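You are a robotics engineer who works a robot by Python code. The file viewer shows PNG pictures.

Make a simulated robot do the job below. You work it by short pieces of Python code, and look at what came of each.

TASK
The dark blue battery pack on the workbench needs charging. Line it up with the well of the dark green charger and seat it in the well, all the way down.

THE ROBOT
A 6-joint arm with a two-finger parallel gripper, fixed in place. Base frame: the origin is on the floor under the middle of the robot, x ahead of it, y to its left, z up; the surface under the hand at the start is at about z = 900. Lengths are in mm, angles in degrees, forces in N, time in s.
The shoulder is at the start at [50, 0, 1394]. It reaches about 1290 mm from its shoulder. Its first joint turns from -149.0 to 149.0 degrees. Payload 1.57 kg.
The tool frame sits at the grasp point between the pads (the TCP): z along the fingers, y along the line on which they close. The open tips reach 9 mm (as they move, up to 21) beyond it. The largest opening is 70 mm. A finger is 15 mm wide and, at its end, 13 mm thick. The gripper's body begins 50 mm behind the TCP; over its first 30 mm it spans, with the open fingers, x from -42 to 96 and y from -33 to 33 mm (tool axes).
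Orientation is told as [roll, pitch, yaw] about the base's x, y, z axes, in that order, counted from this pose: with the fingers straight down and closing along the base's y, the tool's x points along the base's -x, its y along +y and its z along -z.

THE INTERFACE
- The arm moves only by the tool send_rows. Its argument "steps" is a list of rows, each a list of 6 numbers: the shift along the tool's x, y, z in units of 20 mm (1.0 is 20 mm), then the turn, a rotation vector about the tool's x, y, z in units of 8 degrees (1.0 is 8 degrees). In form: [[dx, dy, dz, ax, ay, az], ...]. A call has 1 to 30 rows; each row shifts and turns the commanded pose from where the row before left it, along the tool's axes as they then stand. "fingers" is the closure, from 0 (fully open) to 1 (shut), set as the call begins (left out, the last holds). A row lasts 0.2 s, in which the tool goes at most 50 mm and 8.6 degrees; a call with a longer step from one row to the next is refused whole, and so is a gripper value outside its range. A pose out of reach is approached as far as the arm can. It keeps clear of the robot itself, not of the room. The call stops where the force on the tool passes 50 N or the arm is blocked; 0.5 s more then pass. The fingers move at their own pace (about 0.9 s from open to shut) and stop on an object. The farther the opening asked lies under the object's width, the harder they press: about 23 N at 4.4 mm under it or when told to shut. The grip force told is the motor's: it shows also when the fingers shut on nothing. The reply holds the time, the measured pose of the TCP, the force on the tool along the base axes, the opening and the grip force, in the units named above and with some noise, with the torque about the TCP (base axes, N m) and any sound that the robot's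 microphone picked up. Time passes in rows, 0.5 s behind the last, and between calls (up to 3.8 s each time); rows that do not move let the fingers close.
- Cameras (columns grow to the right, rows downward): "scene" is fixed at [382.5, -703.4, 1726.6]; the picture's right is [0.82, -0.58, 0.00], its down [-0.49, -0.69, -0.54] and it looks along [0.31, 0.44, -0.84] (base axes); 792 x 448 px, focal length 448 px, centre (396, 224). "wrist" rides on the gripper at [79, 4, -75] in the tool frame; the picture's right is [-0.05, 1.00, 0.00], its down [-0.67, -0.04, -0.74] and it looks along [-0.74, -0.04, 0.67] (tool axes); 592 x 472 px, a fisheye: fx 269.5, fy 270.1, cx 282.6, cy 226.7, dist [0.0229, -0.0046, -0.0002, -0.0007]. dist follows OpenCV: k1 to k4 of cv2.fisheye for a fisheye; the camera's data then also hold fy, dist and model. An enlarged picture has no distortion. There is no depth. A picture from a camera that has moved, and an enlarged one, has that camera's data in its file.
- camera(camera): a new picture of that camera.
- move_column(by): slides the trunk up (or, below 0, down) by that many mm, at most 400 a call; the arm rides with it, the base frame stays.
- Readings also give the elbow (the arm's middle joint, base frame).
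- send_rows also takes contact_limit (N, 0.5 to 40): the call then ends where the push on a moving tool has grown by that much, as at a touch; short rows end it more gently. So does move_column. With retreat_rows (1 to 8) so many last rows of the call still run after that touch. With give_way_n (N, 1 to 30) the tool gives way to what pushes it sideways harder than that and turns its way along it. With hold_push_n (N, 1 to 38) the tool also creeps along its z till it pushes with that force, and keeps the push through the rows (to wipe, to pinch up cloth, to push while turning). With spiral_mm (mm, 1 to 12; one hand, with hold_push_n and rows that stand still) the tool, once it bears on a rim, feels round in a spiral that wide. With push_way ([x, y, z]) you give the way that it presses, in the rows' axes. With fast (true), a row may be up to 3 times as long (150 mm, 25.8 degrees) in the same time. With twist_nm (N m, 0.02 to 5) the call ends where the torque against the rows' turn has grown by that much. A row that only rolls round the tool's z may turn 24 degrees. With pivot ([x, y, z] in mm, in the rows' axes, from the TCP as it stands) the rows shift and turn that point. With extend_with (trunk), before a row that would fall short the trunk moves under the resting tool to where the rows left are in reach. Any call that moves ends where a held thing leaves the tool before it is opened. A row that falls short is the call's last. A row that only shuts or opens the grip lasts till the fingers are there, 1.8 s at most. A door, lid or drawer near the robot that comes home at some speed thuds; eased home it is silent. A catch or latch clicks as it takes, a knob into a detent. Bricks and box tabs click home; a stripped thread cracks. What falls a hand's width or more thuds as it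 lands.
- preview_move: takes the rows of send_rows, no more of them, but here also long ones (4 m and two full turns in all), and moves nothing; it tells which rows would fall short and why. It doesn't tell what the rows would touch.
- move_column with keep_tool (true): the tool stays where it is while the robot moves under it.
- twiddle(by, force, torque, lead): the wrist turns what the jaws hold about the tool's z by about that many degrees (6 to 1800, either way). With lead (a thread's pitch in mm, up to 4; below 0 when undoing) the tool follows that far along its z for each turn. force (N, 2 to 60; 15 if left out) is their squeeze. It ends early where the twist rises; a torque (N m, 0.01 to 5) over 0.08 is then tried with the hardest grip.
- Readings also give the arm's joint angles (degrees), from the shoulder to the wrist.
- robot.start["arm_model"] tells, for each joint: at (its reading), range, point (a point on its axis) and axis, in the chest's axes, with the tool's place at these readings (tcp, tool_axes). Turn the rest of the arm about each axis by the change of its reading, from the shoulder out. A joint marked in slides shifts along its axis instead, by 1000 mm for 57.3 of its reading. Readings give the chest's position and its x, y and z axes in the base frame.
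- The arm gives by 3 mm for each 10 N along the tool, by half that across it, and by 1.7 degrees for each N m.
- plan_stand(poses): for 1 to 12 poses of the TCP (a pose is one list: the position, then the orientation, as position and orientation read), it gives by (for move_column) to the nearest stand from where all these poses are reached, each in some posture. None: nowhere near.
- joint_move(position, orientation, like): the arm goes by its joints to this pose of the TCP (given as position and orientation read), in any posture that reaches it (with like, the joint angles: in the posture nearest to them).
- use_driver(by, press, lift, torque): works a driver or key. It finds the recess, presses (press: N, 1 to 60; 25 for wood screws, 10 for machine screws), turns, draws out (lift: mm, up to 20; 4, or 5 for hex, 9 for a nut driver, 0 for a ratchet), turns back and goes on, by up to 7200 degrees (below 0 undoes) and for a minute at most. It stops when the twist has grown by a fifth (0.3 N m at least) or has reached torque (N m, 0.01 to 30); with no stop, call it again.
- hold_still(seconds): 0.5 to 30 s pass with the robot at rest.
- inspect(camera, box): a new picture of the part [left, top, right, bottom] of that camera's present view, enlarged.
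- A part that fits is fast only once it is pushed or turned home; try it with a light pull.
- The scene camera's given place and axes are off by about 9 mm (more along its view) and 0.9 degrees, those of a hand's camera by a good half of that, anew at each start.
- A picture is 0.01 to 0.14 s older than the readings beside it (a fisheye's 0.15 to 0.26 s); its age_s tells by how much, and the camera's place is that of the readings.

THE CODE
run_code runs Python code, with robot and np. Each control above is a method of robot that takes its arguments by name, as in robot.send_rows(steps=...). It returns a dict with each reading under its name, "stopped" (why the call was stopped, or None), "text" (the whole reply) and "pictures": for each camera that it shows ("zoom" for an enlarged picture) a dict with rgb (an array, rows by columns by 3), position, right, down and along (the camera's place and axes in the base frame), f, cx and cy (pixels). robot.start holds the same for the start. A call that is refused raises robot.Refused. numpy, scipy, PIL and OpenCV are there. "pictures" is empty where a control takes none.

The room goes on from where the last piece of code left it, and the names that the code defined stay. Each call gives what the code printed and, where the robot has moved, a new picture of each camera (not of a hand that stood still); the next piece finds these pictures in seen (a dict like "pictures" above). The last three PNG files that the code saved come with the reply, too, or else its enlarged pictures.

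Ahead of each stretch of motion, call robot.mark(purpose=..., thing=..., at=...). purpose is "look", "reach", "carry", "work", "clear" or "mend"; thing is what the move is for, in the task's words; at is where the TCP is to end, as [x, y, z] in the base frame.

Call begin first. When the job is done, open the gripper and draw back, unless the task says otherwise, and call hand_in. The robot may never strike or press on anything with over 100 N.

Request:
begin()

```text
The code runs in /workdir/runs/start0.
t: 0.0
position: [734.1, -48.7, 1206.7]
orientation: [0.0, 0.0, 0.1]
wrist_force: [0.2, -0.7, -0.6]
moment: [0.02, 0.02, 0.02]
opening: 69.6
gripper_force: 0.0
joint angles: [4.1, 0.0, 6.2, 5.6, 0.0, -90.0, -4.1]
elbow: [635.1, -42.4, 1393.9]
trunk travel left (down, up): [-889.0, 81.0]
chest position: [0.2, -0.3, 1394.3]
chest axes: [[1.0, 0.0, -0.0001], [0.0, 1.0, 0.0], [0.0001, 0.0, 1.0]]
at 0 s; pictures: scene, wrist
```

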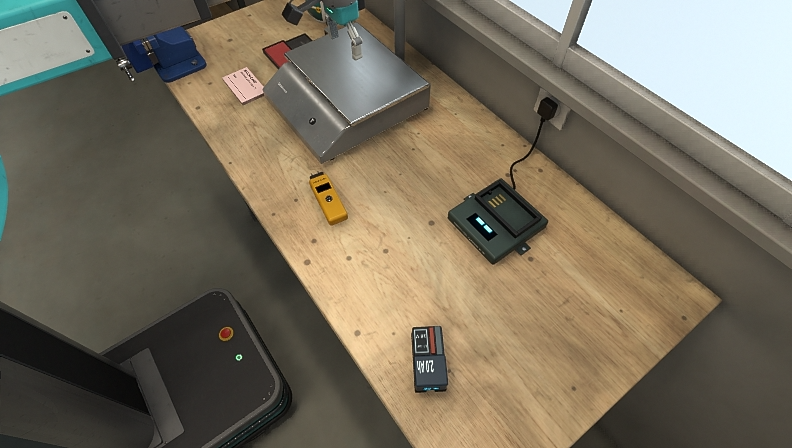

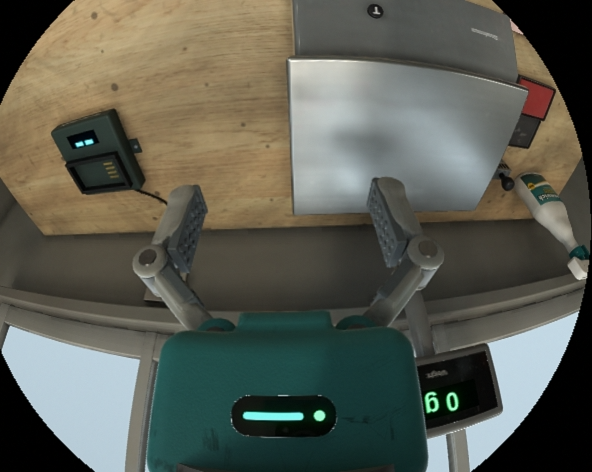

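```python
from PIL import Image
print(robot.start.keys())
print(robot.start['arm_model'])
for k,v in robot.start['pictures'].items():
    print(k,{a:b for a,b in v.items() if a!='rgb'})
def z(cam,box,name):
    r=robot.inspect(camera=cam,box=box)
    p=r['pictures']['zoom']
    Image.fromarray(p['rgb']).save(name)
    print({a:b for a,b in p.items() if a!='rgb'},p['rgb'].shape)
    return p
zb=z('scene',[370,315,490,405],'zb.png')
zc=z('scene',[435,170,565,270],'zc.png')
zw=z('wrist',[35,95,165,210],'zw.png')
```

```text
dict_keys(['stopped', 'text', 't', 'position', 'orientation', 'wrist_force', 'moment', 'opening', 'gripper_force', 'joint angles', 'elbow', 'trunk travel left (down, up)', 'chest position', 'chest axes', 'pictures', 'arm_model'])
{'at': [4.06, 0.0, 6.19, 5.64, -0.01, -90.0, -4.06], 'range': [[-147.0, 147.0], [0.0, 0.0], [0.0, 18.0], [0.0, 18.0], [-164.0, 164.0], [-115.0, 115.0], [-172.0, 172.0]], 'point': [[49.9, 0.0, -109.8], [49.8, 0.0, 0.2], [516.7, -33.2, 0.2], [634.8, -41.6, 0.2], [634.8, -41.6, 0.2], [734.5, -48.7, 0.2], [734.5, -48.7, -64.8]], 'axis': [[0.0001, 0.0, -1.0], [0.0, 0.0, 0.0], [0.9975, -0.0709, 0.0001], [0.9975, -0.0709, 0.0001], [0.9975, -0.0709, 0.0001], [-0.0709, -0.9975, 0.0001], [0.0001, -0.0001, -1.0]], 'slides': [False, False, True, True, False, False, False], 'tcp': [734.5, -48.7, -185.9], 'tool_axes': [[-1.0, 0.0, -0.0001], [0.0, 1.0, -0.0001], [0.0001, -0.0001, -1.0]]}
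scene {'position': array([ 382.5, -703.4, 1726.6]), 'right': array([ 0.8166, -0.5771,  0.    ]), 'down': array([-0.4853, -0.6867, -0.5413]), 'along': array([ 0.3124,  0.442 , -0.8409]), 'f': 447.9, 'cx': 396.0, 'cy': 224.0, 'age_s': 0.028}
wrist {'position': array([ 654.1,  -44.1, 1282.5]), 'right': array([ 5.230e-02,  9.986e-01, -5.000e-04]), 'down': array([ 0.6661, -0.0345,  0.745 ]), 'along': array([ 0.744 , -0.0393, -0.6671]), 'f': 269.5, 'cx': 282.6, 'cy': 226.7, 'fy': 270.1, 'dist': array([ 0.0229, -0.0046, -0.0002, -0.0007]), 'model': 'fisheye', 'age_s': 0.175}
{'position': array([ 382.5, -703.4, 1726.6]), 'right': array([ 0.8166, -0.5771,  0.    ]), 'down': array([-0.4853, -0.6867, -0.5413]), 'along': array([ 0.3124,  0.442 , -0.8409]), 'f': 2229.7, 'cx': 226.8, 'cy': -453.0, 'age_s': 0.028} (448, 792, 3)
{'position': array([ 382.5, -703.4, 1726.6]), 'right': array([ 0.8166, -0.5771,  0.    ]), 'down': array([-0.4853, -0.6867, -0.5413]), 'along': array([ 0.3124,  0.442 , -0.8409]), 'f': 2006.7, 'cx': -69.9, 'cy': 241.9, 'age_s': 0.028} (448, 792, 3)
{'position': array([ 654.1,  -44.1, 1282.5]), 'right': array([ 5.230e-02,  9.986e-01, -5.000e-04]), 'down': array([ 0.6661, -0.0345,  0.745 ]), 'along': array([ 0.744 , -0.0393, -0.6671]), 'f': 604.5, 'cx': 872.9, 'cy': 547.5, 'age_s': 0.175} (592, 592, 3)
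at 0 s; pictures: zb.png, zc.png, zw.png
```

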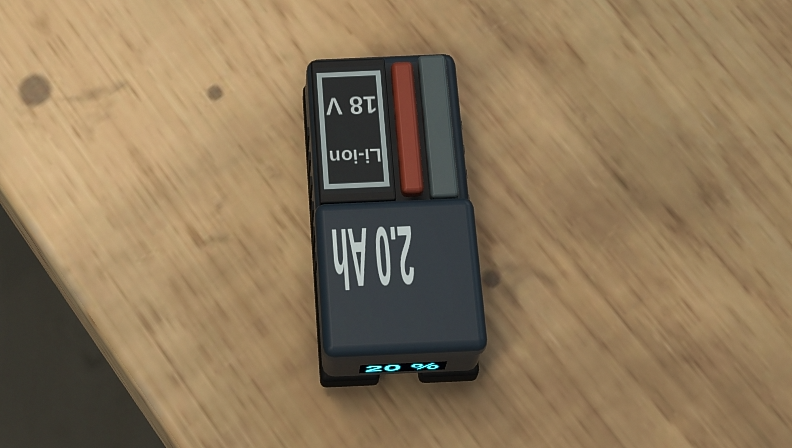

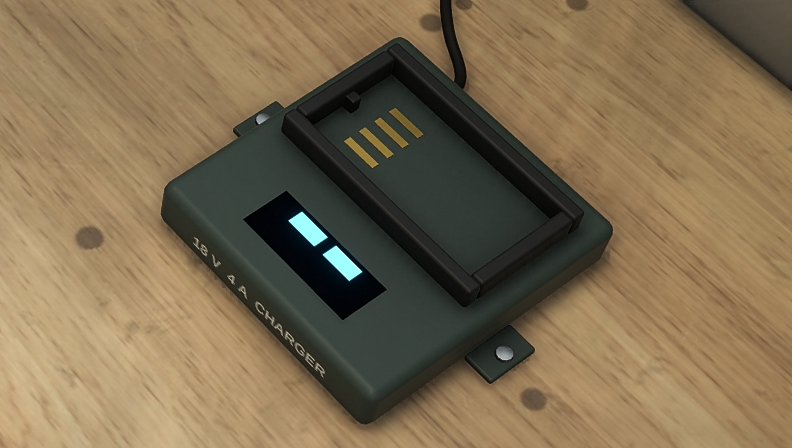

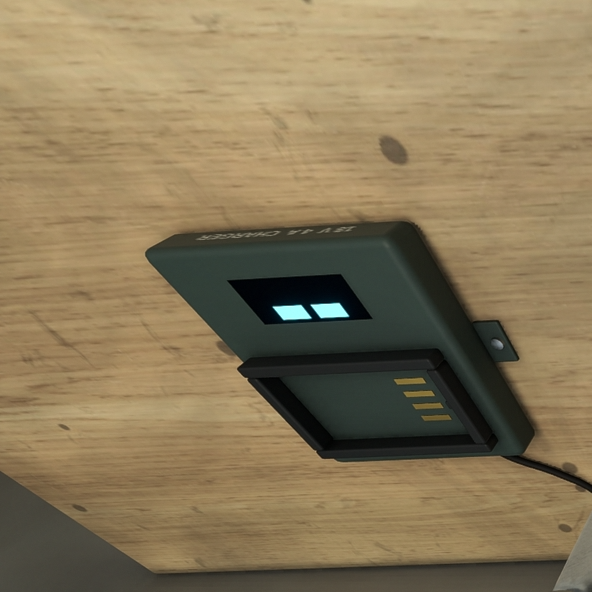

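```python
zb2=z('scene',[400,355,470,400],'zb2.png')
zb3=z('scene',[395,320,465,365],'zb3.png')
zc2=z('scene',[470,174,550,240],'zc2.png')
def ray(p,u,v):
    d=p['along']+p['right']*(u-p['cx'])/p['f']+p['down']*(v-p['cy'])/p.get('fy',p['f'])
    return d/np.linalg.norm(d)
def onz(p,u,v,zz):
    d=ray(p,u,v); return p['position']+d*(zz-p['position'][2])/d[2]
def tri(obs):
    A=np.zeros((3,3));b=np.zeros(3)
    for p,u,v in obs:
        d=ray(p,u,v);M=np.eye(3)-np.outer(d,d);A+=M;b+=M@p['position']
    X=np.linalg.solve(A,b)
    return X,[np.linalg.norm(np.cross(X-p['position'],ray(p,u,v))) for p,u,v in obs]
print(tri([(zc,263,119),(zw,497,344)]))
print(tri([(zc,89,237),(zw,393,150)]))
print(tri([(zc,361,153),(zw,409,381)]))
print(tri([(zc,407,123),(zw,436,418)]))
print(tri([(zc,308,228),(zw,330,311)]))
print(tri([(zc,342,264),(zw,291,312)]))
```

```text
{'position': array([ 382.5, -703.4, 1726.6]), 'right': array([ 0.8166, -0.5771,  0.    ]), 'down': array([-0.4853, -0.6867, -0.5413]), 'along': array([ 0.3124,  0.442 , -0.8409]), 'f': 4459.4, 'cx': 7.7, 'cy': -1304.2, 'age_s': 0.028} (448, 792, 3)
{'position': array([ 382.5, -703.4, 1726.6]), 'right': array([ 0.8166, -0.5771,  0.    ]), 'down': array([-0.4853, -0.6867, -0.5413]), 'along': array([ 0.3124,  0.442 , -0.8409]), 'f': 4459.4, 'cx': 57.5, 'cy': -955.7, 'age_s': 0.028} (448, 792, 3)
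{'position': array([ 382.5, -703.4, 1726.6]), 'right': array([ 0.8166, -0.5771,  0.    ]), 'down': array([-0.4853, -0.6867, -0.5413]), 'along': array([ 0.3124,  0.442 , -0.8409]), 'f': 3040.5, 'cx': -377.8, 'cy': 339.4, 'age_s': 0.028} (448, 792, 3)
(array([ 859.5736733 , -311.06506454,  908.12934842]), [np.float64(5.909615943485138), np.float64(5.909615943485349)])
(array([ 747.18833972, -312.60959279,  902.40291791]), [np.float64(6.157283548291812), np.float64(6.157283548291847)])
(array([ 869.83675449, -366.17918406,  933.1223939 ]), [np.float64(6.194793603929703), np.float64(6.194793603929925)])
(array([ 900.06141498, -365.95419333,  933.02167282]), [np.float64(6.314300393343194), np.float64(6.314300393342995)])
(array([ 820.19461919, -383.76483572,  933.20879613]), [np.float64(6.387450073273445), np.float64(6.387450073273587)])
(array([ 819.74338949, -408.06605831,  933.18269436]), [np.float64(6.535359724273896), np.float64(6.535359724273954)])
at 0 s; pictures: zb2.png, zb3.png, zc2.png
```

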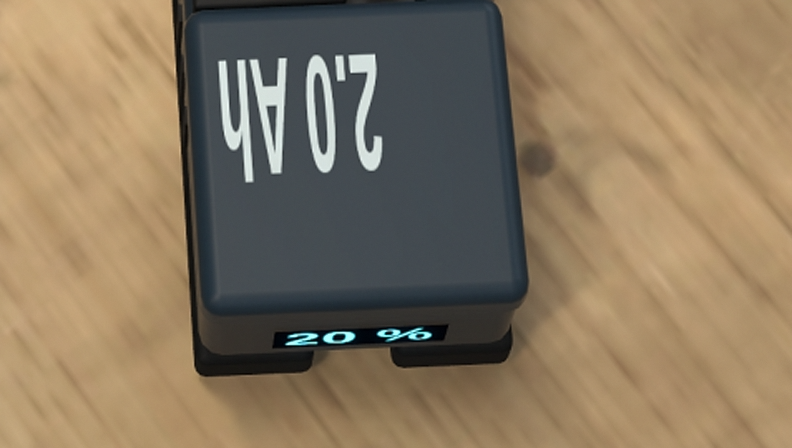

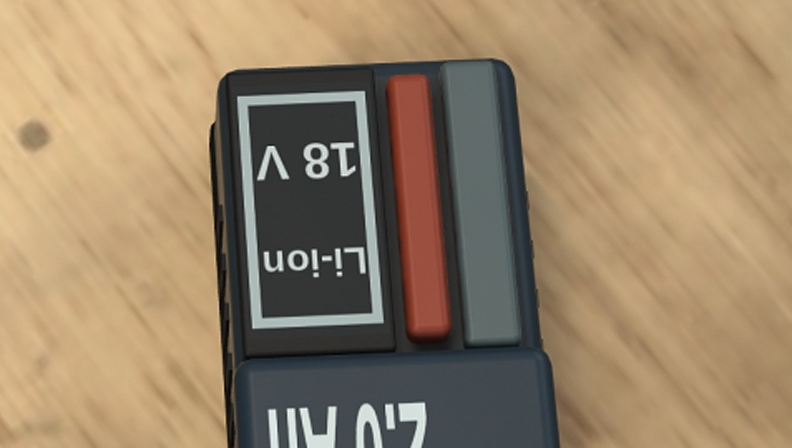

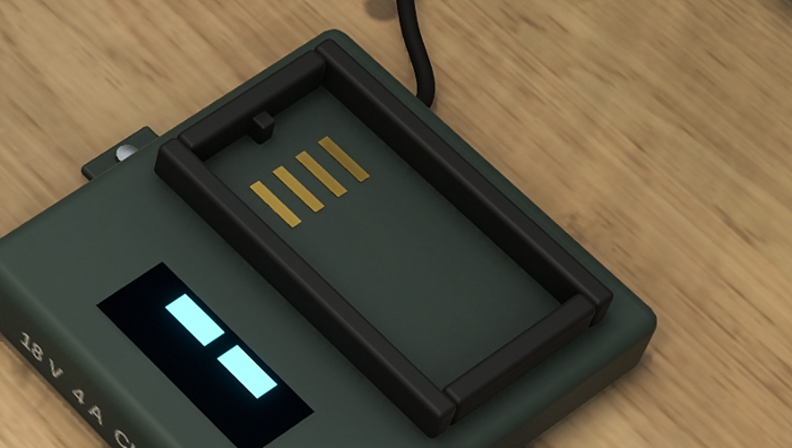

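```python
np.set_printoptions(precision=1,suppress=True)
print('foot near corners',onz(zb2,197,377,900),onz(zb2,511,361,900))
print('notch',onz(zb2,313,371,900),onz(zb2,396,367,900))
for h in (930,940,950,960):
    print(h,'top', [onz(zb,u,v,h) for u,v in [(322,356),(487,349),(473,200),(315,206)]])
    print(h,'far', [onz(zb,u,v,h) for u,v in [(306,61),(452,54)]])
print('foot far',onz(zb,303,88,912))
for h in (945,):
    print('rim outer',[onz(zc2,u,v,h) for u,v in [(160,145),(328,38),(614,294),(440,425)]])
print('floor',[onz(zc2,u,v,930) for u,v in [(324,87),(205,162),(563,302)]])
print(robot.start['text'])
zg=z('scene',[275,0,395,75],'zg.png')
```

```text
foot near corners [ 512.3 -577.9  900. ] [ 559.5 -607.9  900. ]
notch [ 529.7 -589.   900. ] [ 542.2 -597.   900. ]
930 top [array([ 514. , -574.2,  930. ]), array([ 561.8, -605.2,  930. ]), array([ 590.1, -562.2,  930. ]), array([ 542.7, -531.3,  930. ])]
930 far [array([ 571.8, -486.3,  930. ]), array([ 617.6, -515.3,  930. ])]
940 top [array([ 512.3, -575.8,  940. ]), array([ 559.6, -606.4,  940. ]), array([ 587.5, -564. ,  940. ]), array([ 540.7, -533.5,  940. ])]
940 far [array([ 569.5, -489. ,  940. ]), array([ 614.7, -517.7,  940. ])]
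950 top [array([ 510.7, -577.5,  950. ]), array([ 557.3, -607.7,  950. ]), array([ 584.9, -565.7,  950. ]), array([ 538.7, -535.6,  950. ])]
950 far [array([ 567.1, -491.7,  950. ]), array([ 611.7, -520.1,  950. ])]
960 top [array([ 509. , -579.1,  960. ]), array([ 555.1, -608.9,  960. ]), array([ 582.3, -567.5,  960. ]), array([ 536.7, -537.8,  960. ])]
960 far [array([ 564.7, -494.5,  960. ]), array([ 608.8, -522.4,  960. ])]
foot far [ 569.  -489.2  912. ]
rim outer [array([ 855.4, -331.3,  945. ]), array([ 928.6, -330. ,  945. ]), array([ 932.5, -455.6,  945. ]), array([ 855.7, -459.2,  945. ])]
floor [array([ 924.1, -337.3,  930. ]), array([ 871.9, -337.8,  930. ]), array([ 927.8, -443.8,  930. ])]
t: 0.0
position: [734.1, -48.7, 1206.7]
orientation: [0.0, 0.0, 0.1]
wrist_force: [0.2, -0.7, -0.6]
moment: [0.02, 0.02, 0.02]
opening: 69.6
gripper_force: 0.0
joint angles: [4.1, 0.0, 6.2, 5.6, 0.0, -90.0, -4.1]
elbow: [635.1, -42.4, 1393.9]
trunk travel left (down, up): [-889.0, 81.0]
chest position: [0.2, -0.3, 1394.3]
chest axes: [[1.0, 0.0, -0.0001], [0.0, 1.0, 0.0], [0.0001, 0.0, 1.0]]
{'position': array([ 382.5, -703.4, 1726.6]), 'right': array([ 0.8, -0.6,  0. ]), 'down': array([-0.5, -0.7, -0.5]), 'along': array([ 0.3,  0.4, -0.8]), 'f': 2675.6, 'cx': 760.4, 'cy': 1338.0, 'age_s': 0.028} (448, 792, 3)
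at 0 s; pictures: zg.png
```

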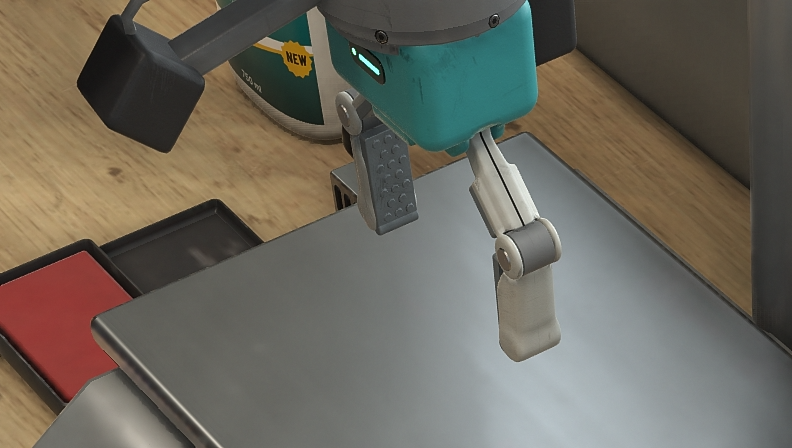

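```python
import cv2
from scipy.spatial.transform import Rotation as Rot, Slerp
R0=np.diag([-1.,1,-1])
def Rof(o): return Rot.from_euler('xyz',o,degrees=True).as_matrix()@R0
def insp(cam,box):
    r=robot.inspect(camera=cam,box=box); return r['pictures']['zoom']
r=robot.camera(camera='wrist'); print(r.keys(), r['text'])
views={}
def grab(name,state,boxes):
    views[name]=dict(pos=np.array(state['position']),ori=np.array(state['orientation']),tiles=[insp('wrist',b) for b in boxes],full=robot.camera(camera='wrist')['pictures']['wrist'])
WB=[[x,y,x+130,y+130] for y in (0,110) for x in (20,125,230,335,440)]
grab('start',robot.start,WB)
scene_tiles=[insp('scene',[x,y,x+198,y+112]) for y in (130,230,330) for x in (240,400,540)]
def path_rows(poses,p0,Rs):
    rows=[];p=np.array(p0,float);R=Rs
    for q,Q in poses:
        d=R.T@(np.array(q)-p)/20; a=Rot.from_matrix(R.T@Q).as_rotvec(degrees=True)/8
        rows.append([float(x) for x in (*d,*a)]); p=np.array(q);R=Q
    return rows
def ease(n):
    t=np.arange(1,n+1)/n; return 0.5*t+0.5*(3*t*t-2*t**3)
def bez(P,s):
    P=[np.array(x,float) for x in P]
    while len(P)>1: P=[a*(1-s)+b*s for a,b in zip(P[:-1],P[1:])]
    return P[0]
cp=np.array(robot.start['position']);cR=Rof([0,0,0.0])
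poses=[(bez([cp,[600,-450,1190],[562,-546,1030]],s),Rof([0,0,57*s])) for s in ease(18)]
rows=path_rows(poses,cp,cR)
print(np.abs(np.array(rows)).max(0))
print(robot.preview_move(steps=rows)['text'])
print(robot.plan_stand(poses=[[562,-546,1030,0,0,57],[562,-546,925,0,0,57],[890,-395,1030,0,0,-89],[890,-395,950,0,0,-89]])['text'])
```

```text
dict_keys(['stopped', 'text', 'taken', 'pictures']) taken
[1.3 1.9 0.8 0.  0.  0.5]
would fall short: row 2, 3, 4, 5, 6, 7, 8, 9, 10, 11, 12, 13, 14, 15, 16, 17, 18 (row 2: the arm can't take that pose from this posture; short by 11.0 mm and 1.0 degrees; no clear posture reaches the last pose from here; with extend_with the robot looks for a place from which the rows are in reach)
by: None
at 0 s; pictures: scene, wrist, 027_zoom.png, 028_zoom.png, 029_zoom.png
```

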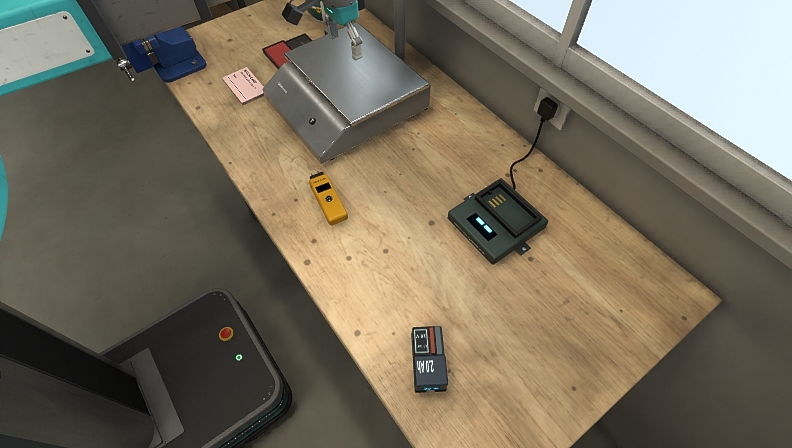

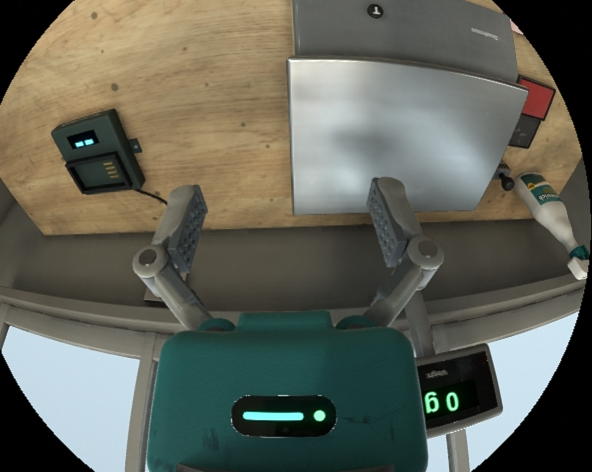

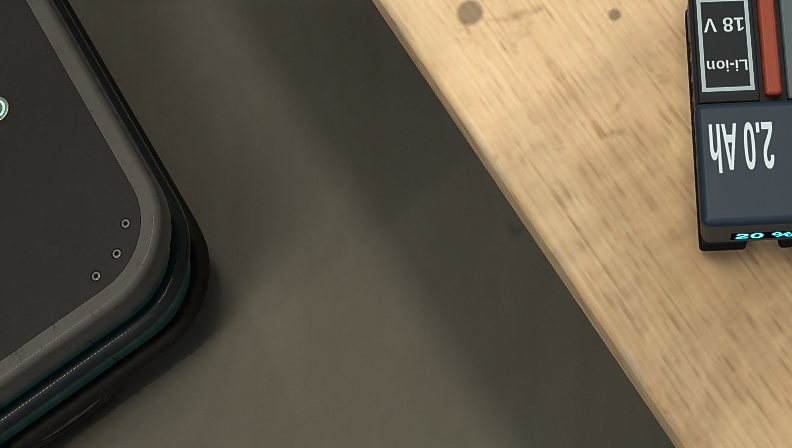

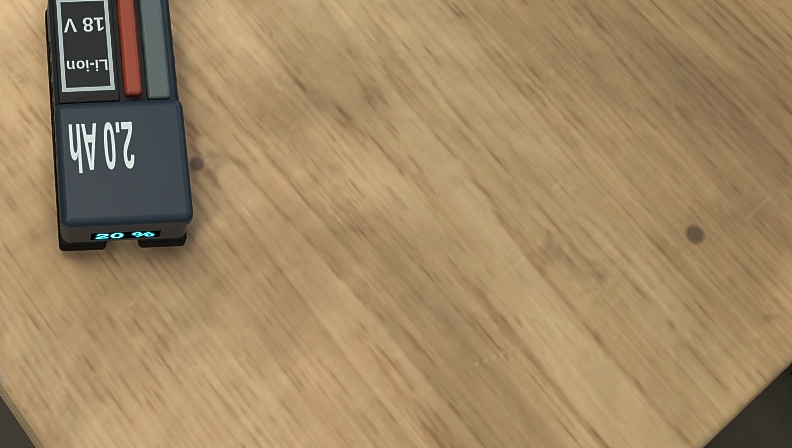

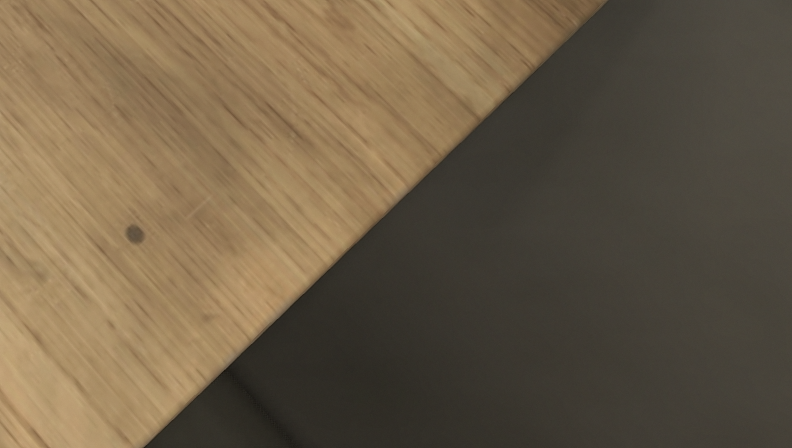

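```python
for dz in (2,5,10,20,30,40,60,100,-10,-30,-60):
    print(dz,robot.preview_move(steps=[[0,0,dz/20,0,0,0]])['text'])
poses=[(bez([cp,[562,-546,cp[2]]],s),Rof([0,0,57*s])) for s in ease(18)]
rows=path_rows(poses,cp,cR)
print(robot.preview_move(steps=rows)['text'])
for ps in ([[562,-546,1030,0,0,57]],[[562,-546,925,0,0,57]],[[890,-395,1030,0,0,-89]],[[890,-395,950,0,0,-89]],[[562,-546,925,0,0,57],[562,-546,945,0,0,57]],[[562,-546,925,0,0,57],[562,-546,985,0,0,57]]):
    print(ps,robot.plan_stand(poses=ps)['text'])
print([m for m in dir(robot) if not m.startswith('_')])
```

```text
2 every row is in reach
5 would fall short: row 1 (row 1: the arm can't take that pose from this posture; short by 5.0 mm and 0.0 degrees; no clear posture reaches the last pose from here; with extend_with the robot looks for a place from which the rows are in reach)
10 would fall short: row 1 (row 1: the arm can't take that pose from this posture; short by 10.0 mm and 0.0 degrees; no clear posture reaches the last pose from here; with extend_with the robot looks for a place from which the rows are in reach)
20 would fall short: row 1 (row 1: the arm can't take that pose from this posture; short by 20.0 mm and 0.0 degrees; no clear posture reaches the last pose from here; with extend_with the robot looks for a place from which the rows are in reach)
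30 would fall short: row 1 (row 1: the arm can't take that pose from this posture; short by 30.0 mm and 0.0 degrees; no clear posture reaches the last pose from here; with extend_with the robot looks for a place from which the rows are in reach)
40 would fall short: row 1 (row 1: the arm can't take that pose from this posture; short by 40.0 mm and 0.0 degrees; no clear posture reaches the last pose from here; with extend_with the robot looks for a place from which the rows are in reach)
60 would fall short: row 1 (row 1: the arm can't take that pose from this posture; short by 60.0 mm and 0.0 degrees; no clear posture reaches the last pose from here; with extend_with the robot looks for a place from which the rows are in reach)
100 would fall short: row 1 (row 1: the arm can't take that pose from this posture; short by 100.0 mm and 0.0 degrees; the last pose is in reach with the trunk moved by -100.0 mm; with extend_with the robot looks for a place from which the rows are in reach)
-10 would fall short: row 1 (row 1: the arm can't take that pose from this posture; short by 10.0 mm and 0.0 degrees; no clear posture reaches the last pose from here; with extend_with the robot looks for a place from which the rows are in reach)
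-30 would fall short: row 1 (row 1: the arm can't take that pose from this posture; short by 30.0 mm and 0.0 degrees; no clear posture reaches the last pose from here; with extend_with the robot looks for a place from which the rows are in reach)
-60 would fall short: row 1 (row 1: the arm can't take that pose from this posture; short by 60.0 mm and 0.0 degrees; no clear posture reaches the last pose from here; with extend_with the robot looks for a place from which the rows are in reach)
every row is in reach
[[562, -546, 1030, 0, 0, 57]] by: None
[[562, -546, 925, 0, 0, 57]] by: None
[[890, -395, 1030, 0, 0, -89]] by: None
[[890, -395, 950, 0, 0, -89]] by: None
[[562, -546, 925, 0, 0, 57], [562, -546, 945, 0, 0, 57]] by: None
[[562, -546, 925, 0, 0, 57], [562, -546, 985, 0, 0, 57]] by: None
['Refused', 'start']
at 0 s; pictures: scene, wrist
```

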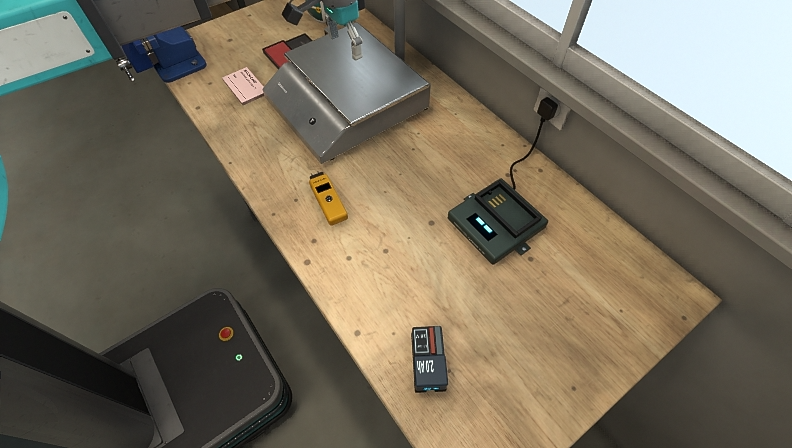

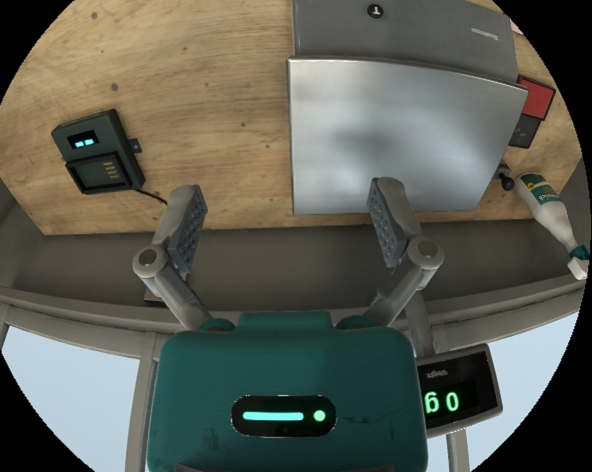

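```python
chk=path_rows([([562,-546,cp[2]],Rof([0,0,57])),([730,-470,cp[2]],Rof([0,0,-16])),([890,-395,cp[2]],Rof([0,0,-89]))],cp,cR)
print(robot.preview_move(steps=chk)['text'])
# scene-vs-wrist offset on bench points
for (a,b,h) in [((89,237),(393,150),900),((263,119),(497,344),905),((361,153),(409,381),930)]:
    print(onz(zc,*a,h),onz(zw,*b,h))
# fingertip mid in scene picture
print(onz(zg,397,226,1206.7-9),onz(zg,530,345,1206.7-9))
```

```text
every row is in reach
[ 754.9 -311.6  900. ] [ 741.6 -311.8  900. ]
[ 868.3 -308.4  905. ] [ 854.6 -311.   905. ]
[ 879.1 -363.6  930. ] [ 864.5 -366.   930. ]
[ 728.7  -11.5 1197.7] [ 731.4  -86.5 1197.7]
at 0 s; pictures: scene, wrist
```

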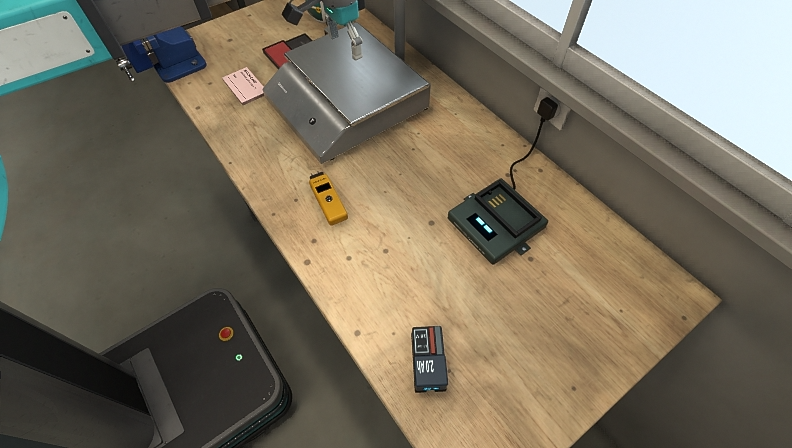

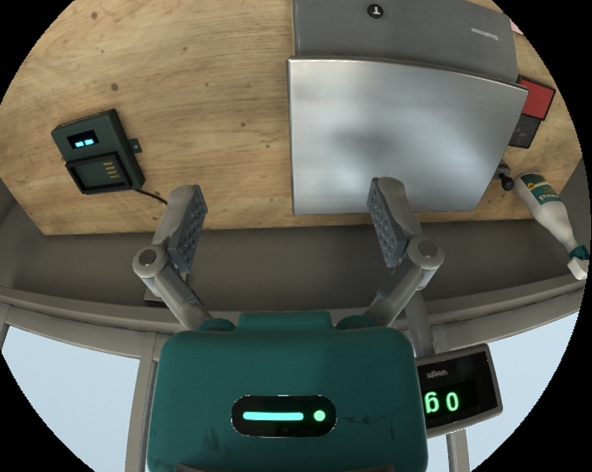

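```python
tgt=np.array([558,-548,cp[2]])
robot.mark(purpose='reach',thing='dark blue battery pack',at=[558,-548,930])
poses=[(bez([cp,tgt],s),Rof([0,0,57*s])) for s in ease(16)]
r=robot.send_rows(steps=path_rows(poses,cp,cR),fingers=0)
print(r['text'])
st=r
```

```text
t: 3.7
position: [559.5, -548.5, 1207.5]
orientation: [0.1, 0.0, 57.2]
wrist_force: [0.0, 0.4, 0.5]
moment: [0.02, -0.03, -0.02]
opening: 69.6
gripper_force: 0.1
joint angles: [47.1, 0.0, 7.9, 7.4, -0.1, -90.1, -104.4]
elbow: [491.1, -474.6, 1391.7]
joints allow a turn about the tool's z of: [270.0, -60.0]
trunk travel left (down, up): [-889.0, 81.0]
chest position: [0.1, -0.1, 1394.3]
chest axes: [[1.0, 0.0, -0.0001], [0.0, 1.0, -0.0002], [0.0001, 0.0002, 1.0]]
at 4 s; pictures: scene, wrist
```

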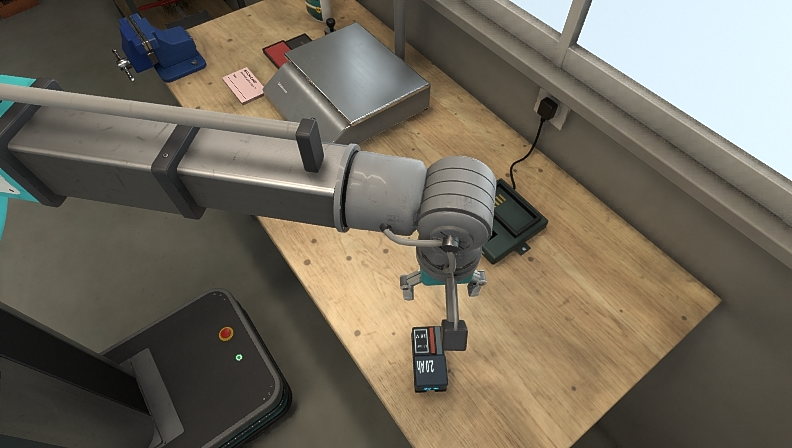

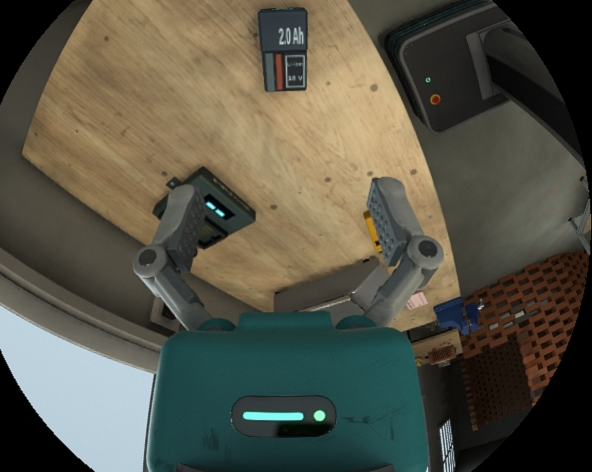

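```python
grab('high',st,WB)
zg_high=insp('scene',[385,245,505,315])
zb_high=insp('wrist',[230,0,340,110])
print([onz(zb_high,u,v,940) for u,v in [(296,296)]])
st=robot.move_column(by=-205)
print(st['text'])
```

```text
[array([ 543.1, -559.8,  940. ])]
t: 6.5
position: [558.1, -548.2, 1002.8]
orientation: [0.1, 0.1, 57.2]
wrist_force: [0.7, 0.0, 0.0]
moment: [-0.01, -0.02, 0.03]
opening: 69.6
gripper_force: 0.0
joint angles: [47.1, 0.0, 7.9, 7.4, -0.1, -90.1, -104.3]
elbow: [487.7, -474.7, 1188.0]
trunk travel left (down, up): [-684.0, 286.0]
chest position: [-1.1, 0.3, 1188.9]
chest axes: [[1.0, 0.0, 0.0], [0.0, 1.0, 0.0], [0.0, 0.0, 1.0]]
at 7 s; pictures: scene, wrist, 065_zoom.png, 067_zoom.png, 068_zoom.png
```

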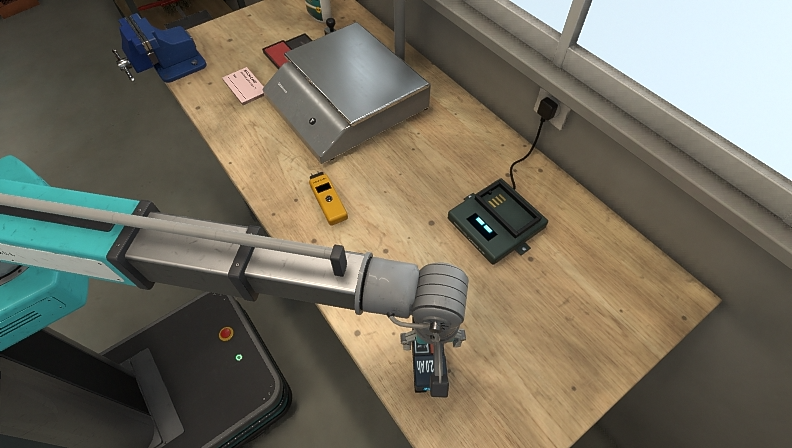

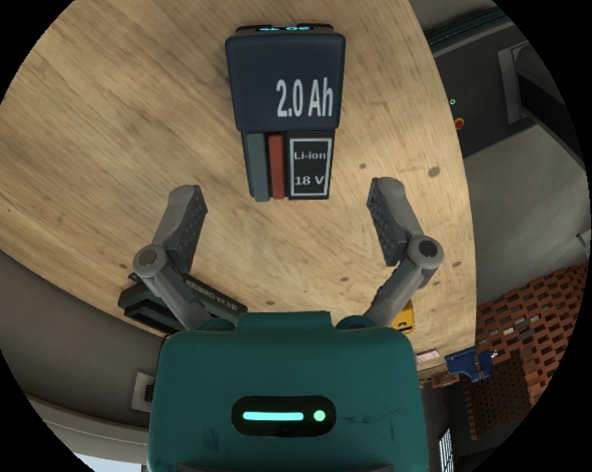

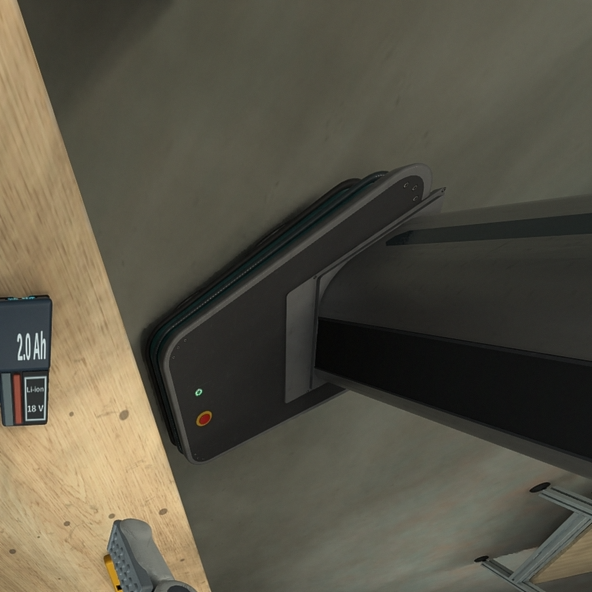

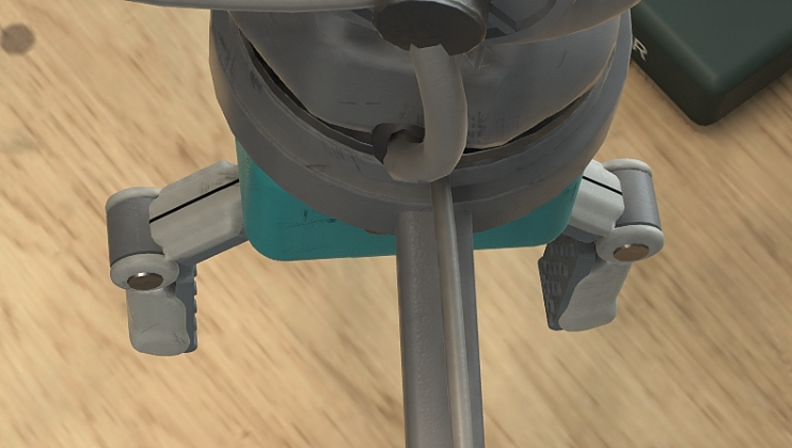

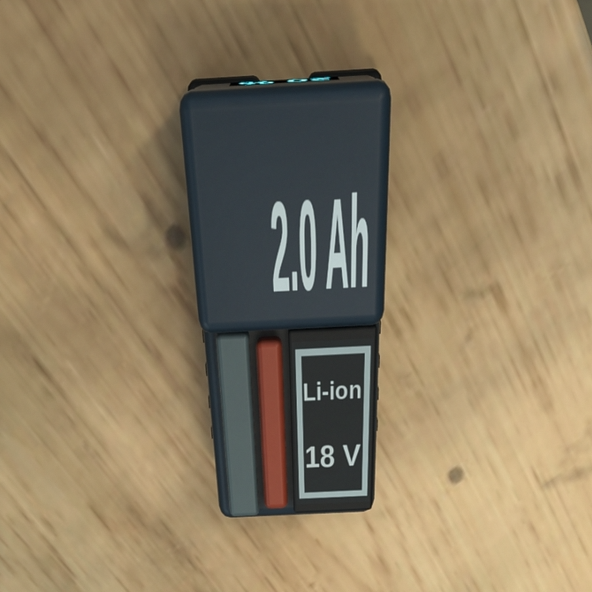

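```python
grab('low',st,WB)
zb_low=insp('wrist',[205,15,365,210])
zb_low2=insp('wrist',[220,10,350,100])
zf_open=insp('wrist',[125,165,450,300])
zs_low=insp('scene',[390,320,480,400])
def proj(p,X):
    d=np.asarray(X)-p['position']; zc_=d@p['along']
    return np.stack([p['cx']+p['f']*(d@p['right'])/zc_,p['cy']+p['f']*(d@p['down'])/zc_],-1),zc_
def ortho(tiles,x0,x1,y0,y1,h,res=0.5):
    xs=np.arange(x0,x1,res);ys=np.arange(y1,y0,-res)
    X,Y=np.meshgrid(xs,ys);P=np.stack([X,Y,np.full_like(X,h)],-1)
    out=np.zeros(X.shape+(3,),np.uint8);best=np.zeros(X.shape)
    for p in tiles:
        uv,zz=proj(p,P);H,W=p['rgb'].shape[:2]
        ok=(zz>1)&(uv[...,0]>1)&(uv[...,0]<W-2)&(uv[...,1]>1)&(uv[...,1]<H-2)&(p['f']>best)
        im=cv2.remap(p['rgb'],(uv[...,0]-0.5).astype(np.float32),(uv[...,1]-0.5).astype(np.float32),cv2.INTER_CUBIC)
        out[ok]=im[ok];best[ok]=p['f']
    return out
box=(450,1000,-800,-150)
O={k:ortho(v['tiles'],*box,900) for k,v in views.items()}
O['scene']=ortho(scene_tiles,*box,900)
Image.fromarray(np.vstack([np.hstack([O['scene'],O['start']]),np.hstack([O['high'],O['low']])])).resize((1320,1560)).save('o.png')
Image.fromarray(zb_low['rgb']).save('bl.png');Image.fromarray(zf_open['rgb']).save('fo.png')
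for k,v in views.items():
    R=Rof(v['ori']);p=v['tiles'][0]
    print(k,np.round(R.T@(p['position']-v['pos']),2).tolist(),np.round(R.T@p['right'],4).tolist(),np.round(R.T@p['along'],4).tolist(), v['tiles'][-1]['position'],p['position'])
```

```text
start [79.99, 4.74, -75.8] [-0.054, 0.9985, 0.0005] [-0.7439, -0.0406, 0.6671] [ 654.1  -44.1 1282.5] [ 654.1  -44.1 1282.5]
high [78.87, 6.76, -74.59] [-0.0531, 0.9986, -0.0006] [-0.7441, -0.0393, 0.6669] [ 511.2 -611.2 1282.1] [ 511.2 -611.2 1282.1]
low [78.71, 5.4, -74.55] [-0.0535, 0.9986, -0.0021] [-0.7446, -0.0385, 0.6664] [ 511.1 -611.4 1077.5] [ 511.1 -611.4 1077.5]
at 7 s; pictures: o.png, bl.png, fo.png
```

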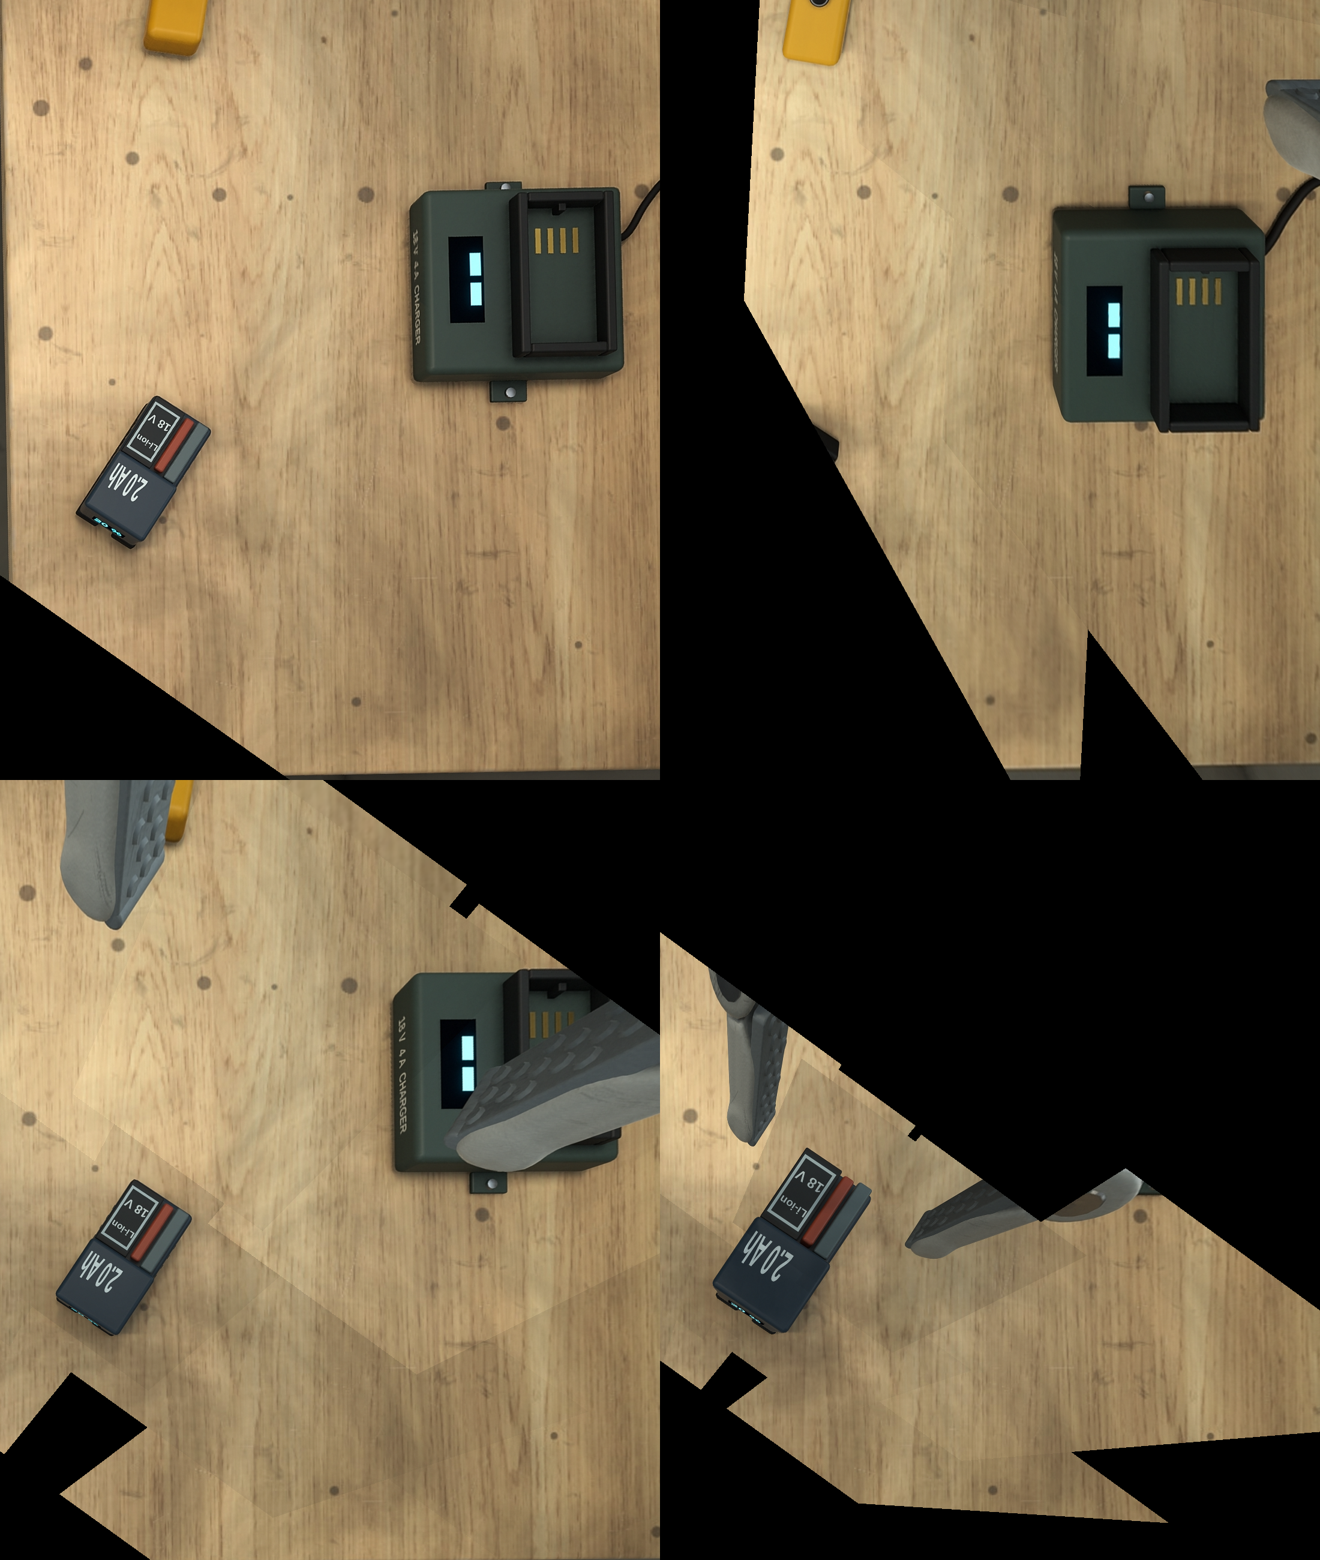

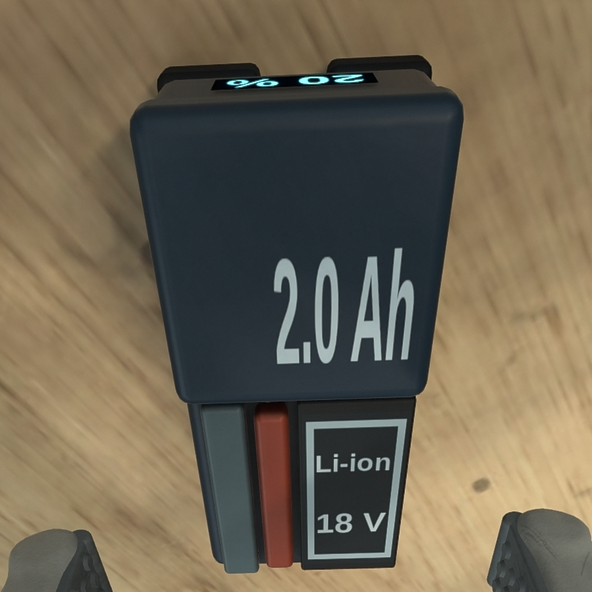

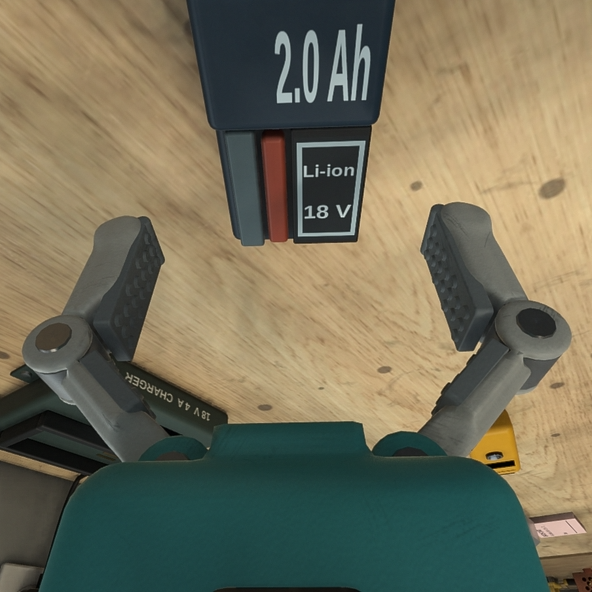

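```python
from scipy.optimize import least_squares
np.set_printoptions(precision=2,suppress=True)
def hp(im):
    g=np.log(cv2.cvtColor(im,cv2.COLOR_RGB2GRAY).astype(np.float32)+5)
    return cv2.GaussianBlur(g,(0,0),1.5)-cv2.GaussianBlur(g,(0,0),8)
def woodmask(im):
    im=im.astype(int);m=(im[...,0]>70)&(im[...,0]-im[...,2]>22)&(im[...,2]>0.4*im[...,0])
    return cv2.erode(cv2.morphologyEx(m.astype(np.uint8),cv2.MORPH_CLOSE,np.ones((5,5))),np.ones((21,21)))
def match(A,B,box,res=0.5,w=36,s=50,step=50,thr=0.75):
    a,b=hp(A),hp(B);ma,mb=woodmask(A),woodmask(B);out=[]
    for v in range(w+s,A.shape[0]-w-s,step):
        for u in range(w+s,A.shape[1]-w-s,step):
            if ma[v-w:v+w,u-w:u+w].min()==0: continue
            c=cv2.matchTemplate(b[v-w-s:v+w+s+1,u-w-s:u+w+s+1],a[v-w:v+w+1,u-w:u+w+1],cv2.TM_CCOEFF_NORMED)
            _,m,_,(i,j)=cv2.minMaxLoc(c)
            if m<thr or min(i,j)<1 or max(i,j)>=2*s: continue
            if mb[v+j-s-w:v+j-s+w,u+i-s-w:u+i-s+w].min()==0: continue
            di=0.5*(c[j,i-1]-c[j,i+1])/(c[j,i-1]-2*m+c[j,i+1]);dj=0.5*(c[j-1,i]-c[j+1,i])/(c[j-1,i]-2*m+c[j+1,i])
            out.append(([box[0]+u*res,box[3]-v*res,900],[box[0]+(u+i+di-s)*res,box[3]-(v+j+dj-s)*res,900]))
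    return np.array(out)
M={k:match(O['scene'],O[k],box) for k in views}
print({k:len(v) for k,v in M.items()})
def camR(p): 
    U,_,Vt=np.linalg.svd(np.stack([p['right'],p['down'],p['along']],1));return U@Vt
def corr(p,d):
    R=camR(p);q=dict(p);q['position']=p['position']+R@d[:3];R2=R@Rot.from_rotvec(d[3:6],degrees=True).as_matrix()
    q['right'],q['down'],q['along']=R2.T;return q
def reproj(p,X,d,h):
    q=corr(p,d);dirs=(X-p['position'])@camR(p)@camR(q).T
    return q['position']+dirs*((h-q['position'][2])/dirs[:,2])[:,None]
def resid(x,detail=False):
    o=[]
    for n,(k,m) in enumerate(M.items()):
        if len(m)==0: continue
        e=x[13+6*n:19+6*n]
        a=reproj(scene_tiles[0],m[:,0],x[:6],900+x[12]);b=reproj(views[k]['tiles'][0],m[:,1],x[6:12]+e,900+x[12])
        o.append((a-b)[:,:2].ravel()/0.25); o.append(e/np.array([.2,.2,.2,.02,.02,.02]))
        if detail: print(k,(a-b)[:,:2].mean(0),(a-b)[:,:2].std(0),e)
    o.append(x[:13]/np.array([6,6,10,.6,.6,.6,3,3,3,.4,.4,.4,3]))
    return np.concatenate(o)
sol=least_squares(resid,np.zeros(13+6*len(M)),loss='soft_l1');X=sol.x;resid(X,True)
print(X[:13]);print(np.sqrt(np.diag(np.linalg.inv(sol.jac.T@sol.jac)))[:13])
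```

```text
{'start': 206, 'high': 267, 'low': 96}
start [-0.  0.] [0.07 0.11] [-0.01 -0.06  0.05 -0.    0.04 -0.  ]
high [-0.  0.] [0.05 0.15] [ 0.4  -0.06 -0.46 -0.02 -0.19  0.25]
low [ 0. -0.] [0.08 0.17] [-0.38  0.16  0.21  0.02  0.   -0.1 ]
[-0.64  8.11 -5.05  0.31 -0.09  1.02 -2.62  2.72  3.48 -0.49  0.01 -0.13
  0.43]
[2.86 2.22 3.   0.02 0.14 0.22 2.15 2.24 2.39 0.02 0.19 0.17 2.56]
at 7 s; pictures: none, as the robot has not moved
```

```python
keys=list(M)
def cs(p): return corr(p,X[:6])
def cw(p,k=None):
    e=X[13+6*keys.index(k):19+6*keys.index(k)] if k else 0
    return corr(p,X[6:12]+e)
S=cs(zb);Hh=cw(zb_high,'high');L=cw(zb_low,'low')
for n,a,b,c in [('label far L',(317,73),(369,496),(390,558)),('label far R',(381,70),(299,498),(307,559)),('label near L',(324,190),(371,346),(407,419)),('label near R',(390,186),(295,348),(306,421)),('h top',(349,290),(359,194),(399,248))]:
    print(n,tri([(S,*a),(Hh,*b),(L,*c)]))
print('foot scene',onz(cs(zb2),197,377,900.4),onz(cs(zb2),511,361,900.4))
# fingers in the tool frame
def tool_from_cam(p):
    Rc=camR(p);Rtc=Rof(views['start']['ori']*0).T@camR(views['start']['tiles'][0])
    R=Rc@Rtc.T;return p['position']-R@np.array([79.2,4.4,-75]),R
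tp,tR=tool_from_cam(zf_open);print(tp,Rot.from_matrix(tR@R0.T).as_euler('xyz',degrees=True))
for P in (zf_open,cw(zf_open)):
  for a,b in [((50,337),(536,322)),((148,218),(433,206)),((164,259),(420,247)),((131,361),(457,349)),((215,424),(362,422))]:
    c=tR.T@(P['position']-tp);o=[]
    for u in (a,b):
        d=tR.T@ray(P,*u);o.append(c+d*(7.5-c[0])/d[0])
    print(o[0],o[1],(o[0]+o[1])/2)
Image.fromarray(zb_low2['rgb']).resize((1184,1184),Image.BICUBIC).save('bl2.png');Image.fromarray(zs_low['rgb']).save('sl.png')
```

```text
label far L (array([ 560.56, -498.29,  948.03]), [np.float64(0.24441278429816723), np.float64(0.5218669659017056), np.float64(0.28527440539971105)])
label far R (array([ 580.04, -511.21,  947.44]), [np.float64(0.15062296112938992), np.float64(0.16645337872497606), np.float64(0.05271503185173625)])
label near L (array([ 537.2 , -533.45,  947.7 ]), [np.float64(0.22049501823075315), np.float64(0.1351504797675906), np.float64(0.09399681292059862)])
label near R (array([ 556.39, -546.39,  947.66]), [np.float64(0.2675958744964475), np.float64(0.19753645069658188), np.float64(0.10000112137793095)])
h top (array([ 522.05, -566.  ,  950.45]), [np.float64(0.6855347188318809), np.float64(0.9815366527418102), np.float64(0.31351170613685303)])
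foot scene [ 503.25 -578.27  900.4 ] [ 549.89 -609.03  900.4 ]
[ 557.48 -547.14 1002.42] [ 0.24  0.05 57.13]
[  7.5  -49.37 -23.35] [  7.5   51.93 -23.29] [  7.5    1.28 -23.32]
[  7.5  -36.71  15.46] [ 7.5  40.21 15.56] [ 7.5   1.75 15.51]
[  7.5  -29.14  -0.83] [ 7.5  33.5   0.01] [ 7.5   2.18 -0.41]
[  7.5  -30.24 -29.87] [  7.5   34.49 -29.2 ] [  7.5    2.13 -29.53]
[  7.5  -11.73 -43.39] [  7.5   14.23 -43.61] [  7.5    1.25 -43.5 ]
[  7.5  -48.65 -27.15] [  7.5   46.05 -26.79] [  7.5   -1.3  -26.97]
[  7.5  -36.73   8.77] [ 7.5  34.84  9.15] [ 7.5  -0.95  8.96]
[  7.5  -29.72  -6.23] [ 7.5  28.67 -5.23] [ 7.5  -0.53 -5.73]
[  7.5  -30.81 -33.14] [  7.5   29.75 -32.34] [  7.5   -0.53 -32.74]
[  7.5  -13.51 -45.7 ] [  7.5   10.82 -45.83] [  7.5   -1.34 -45.76]
at 7 s; pictures: bl2.png, sl.png
```

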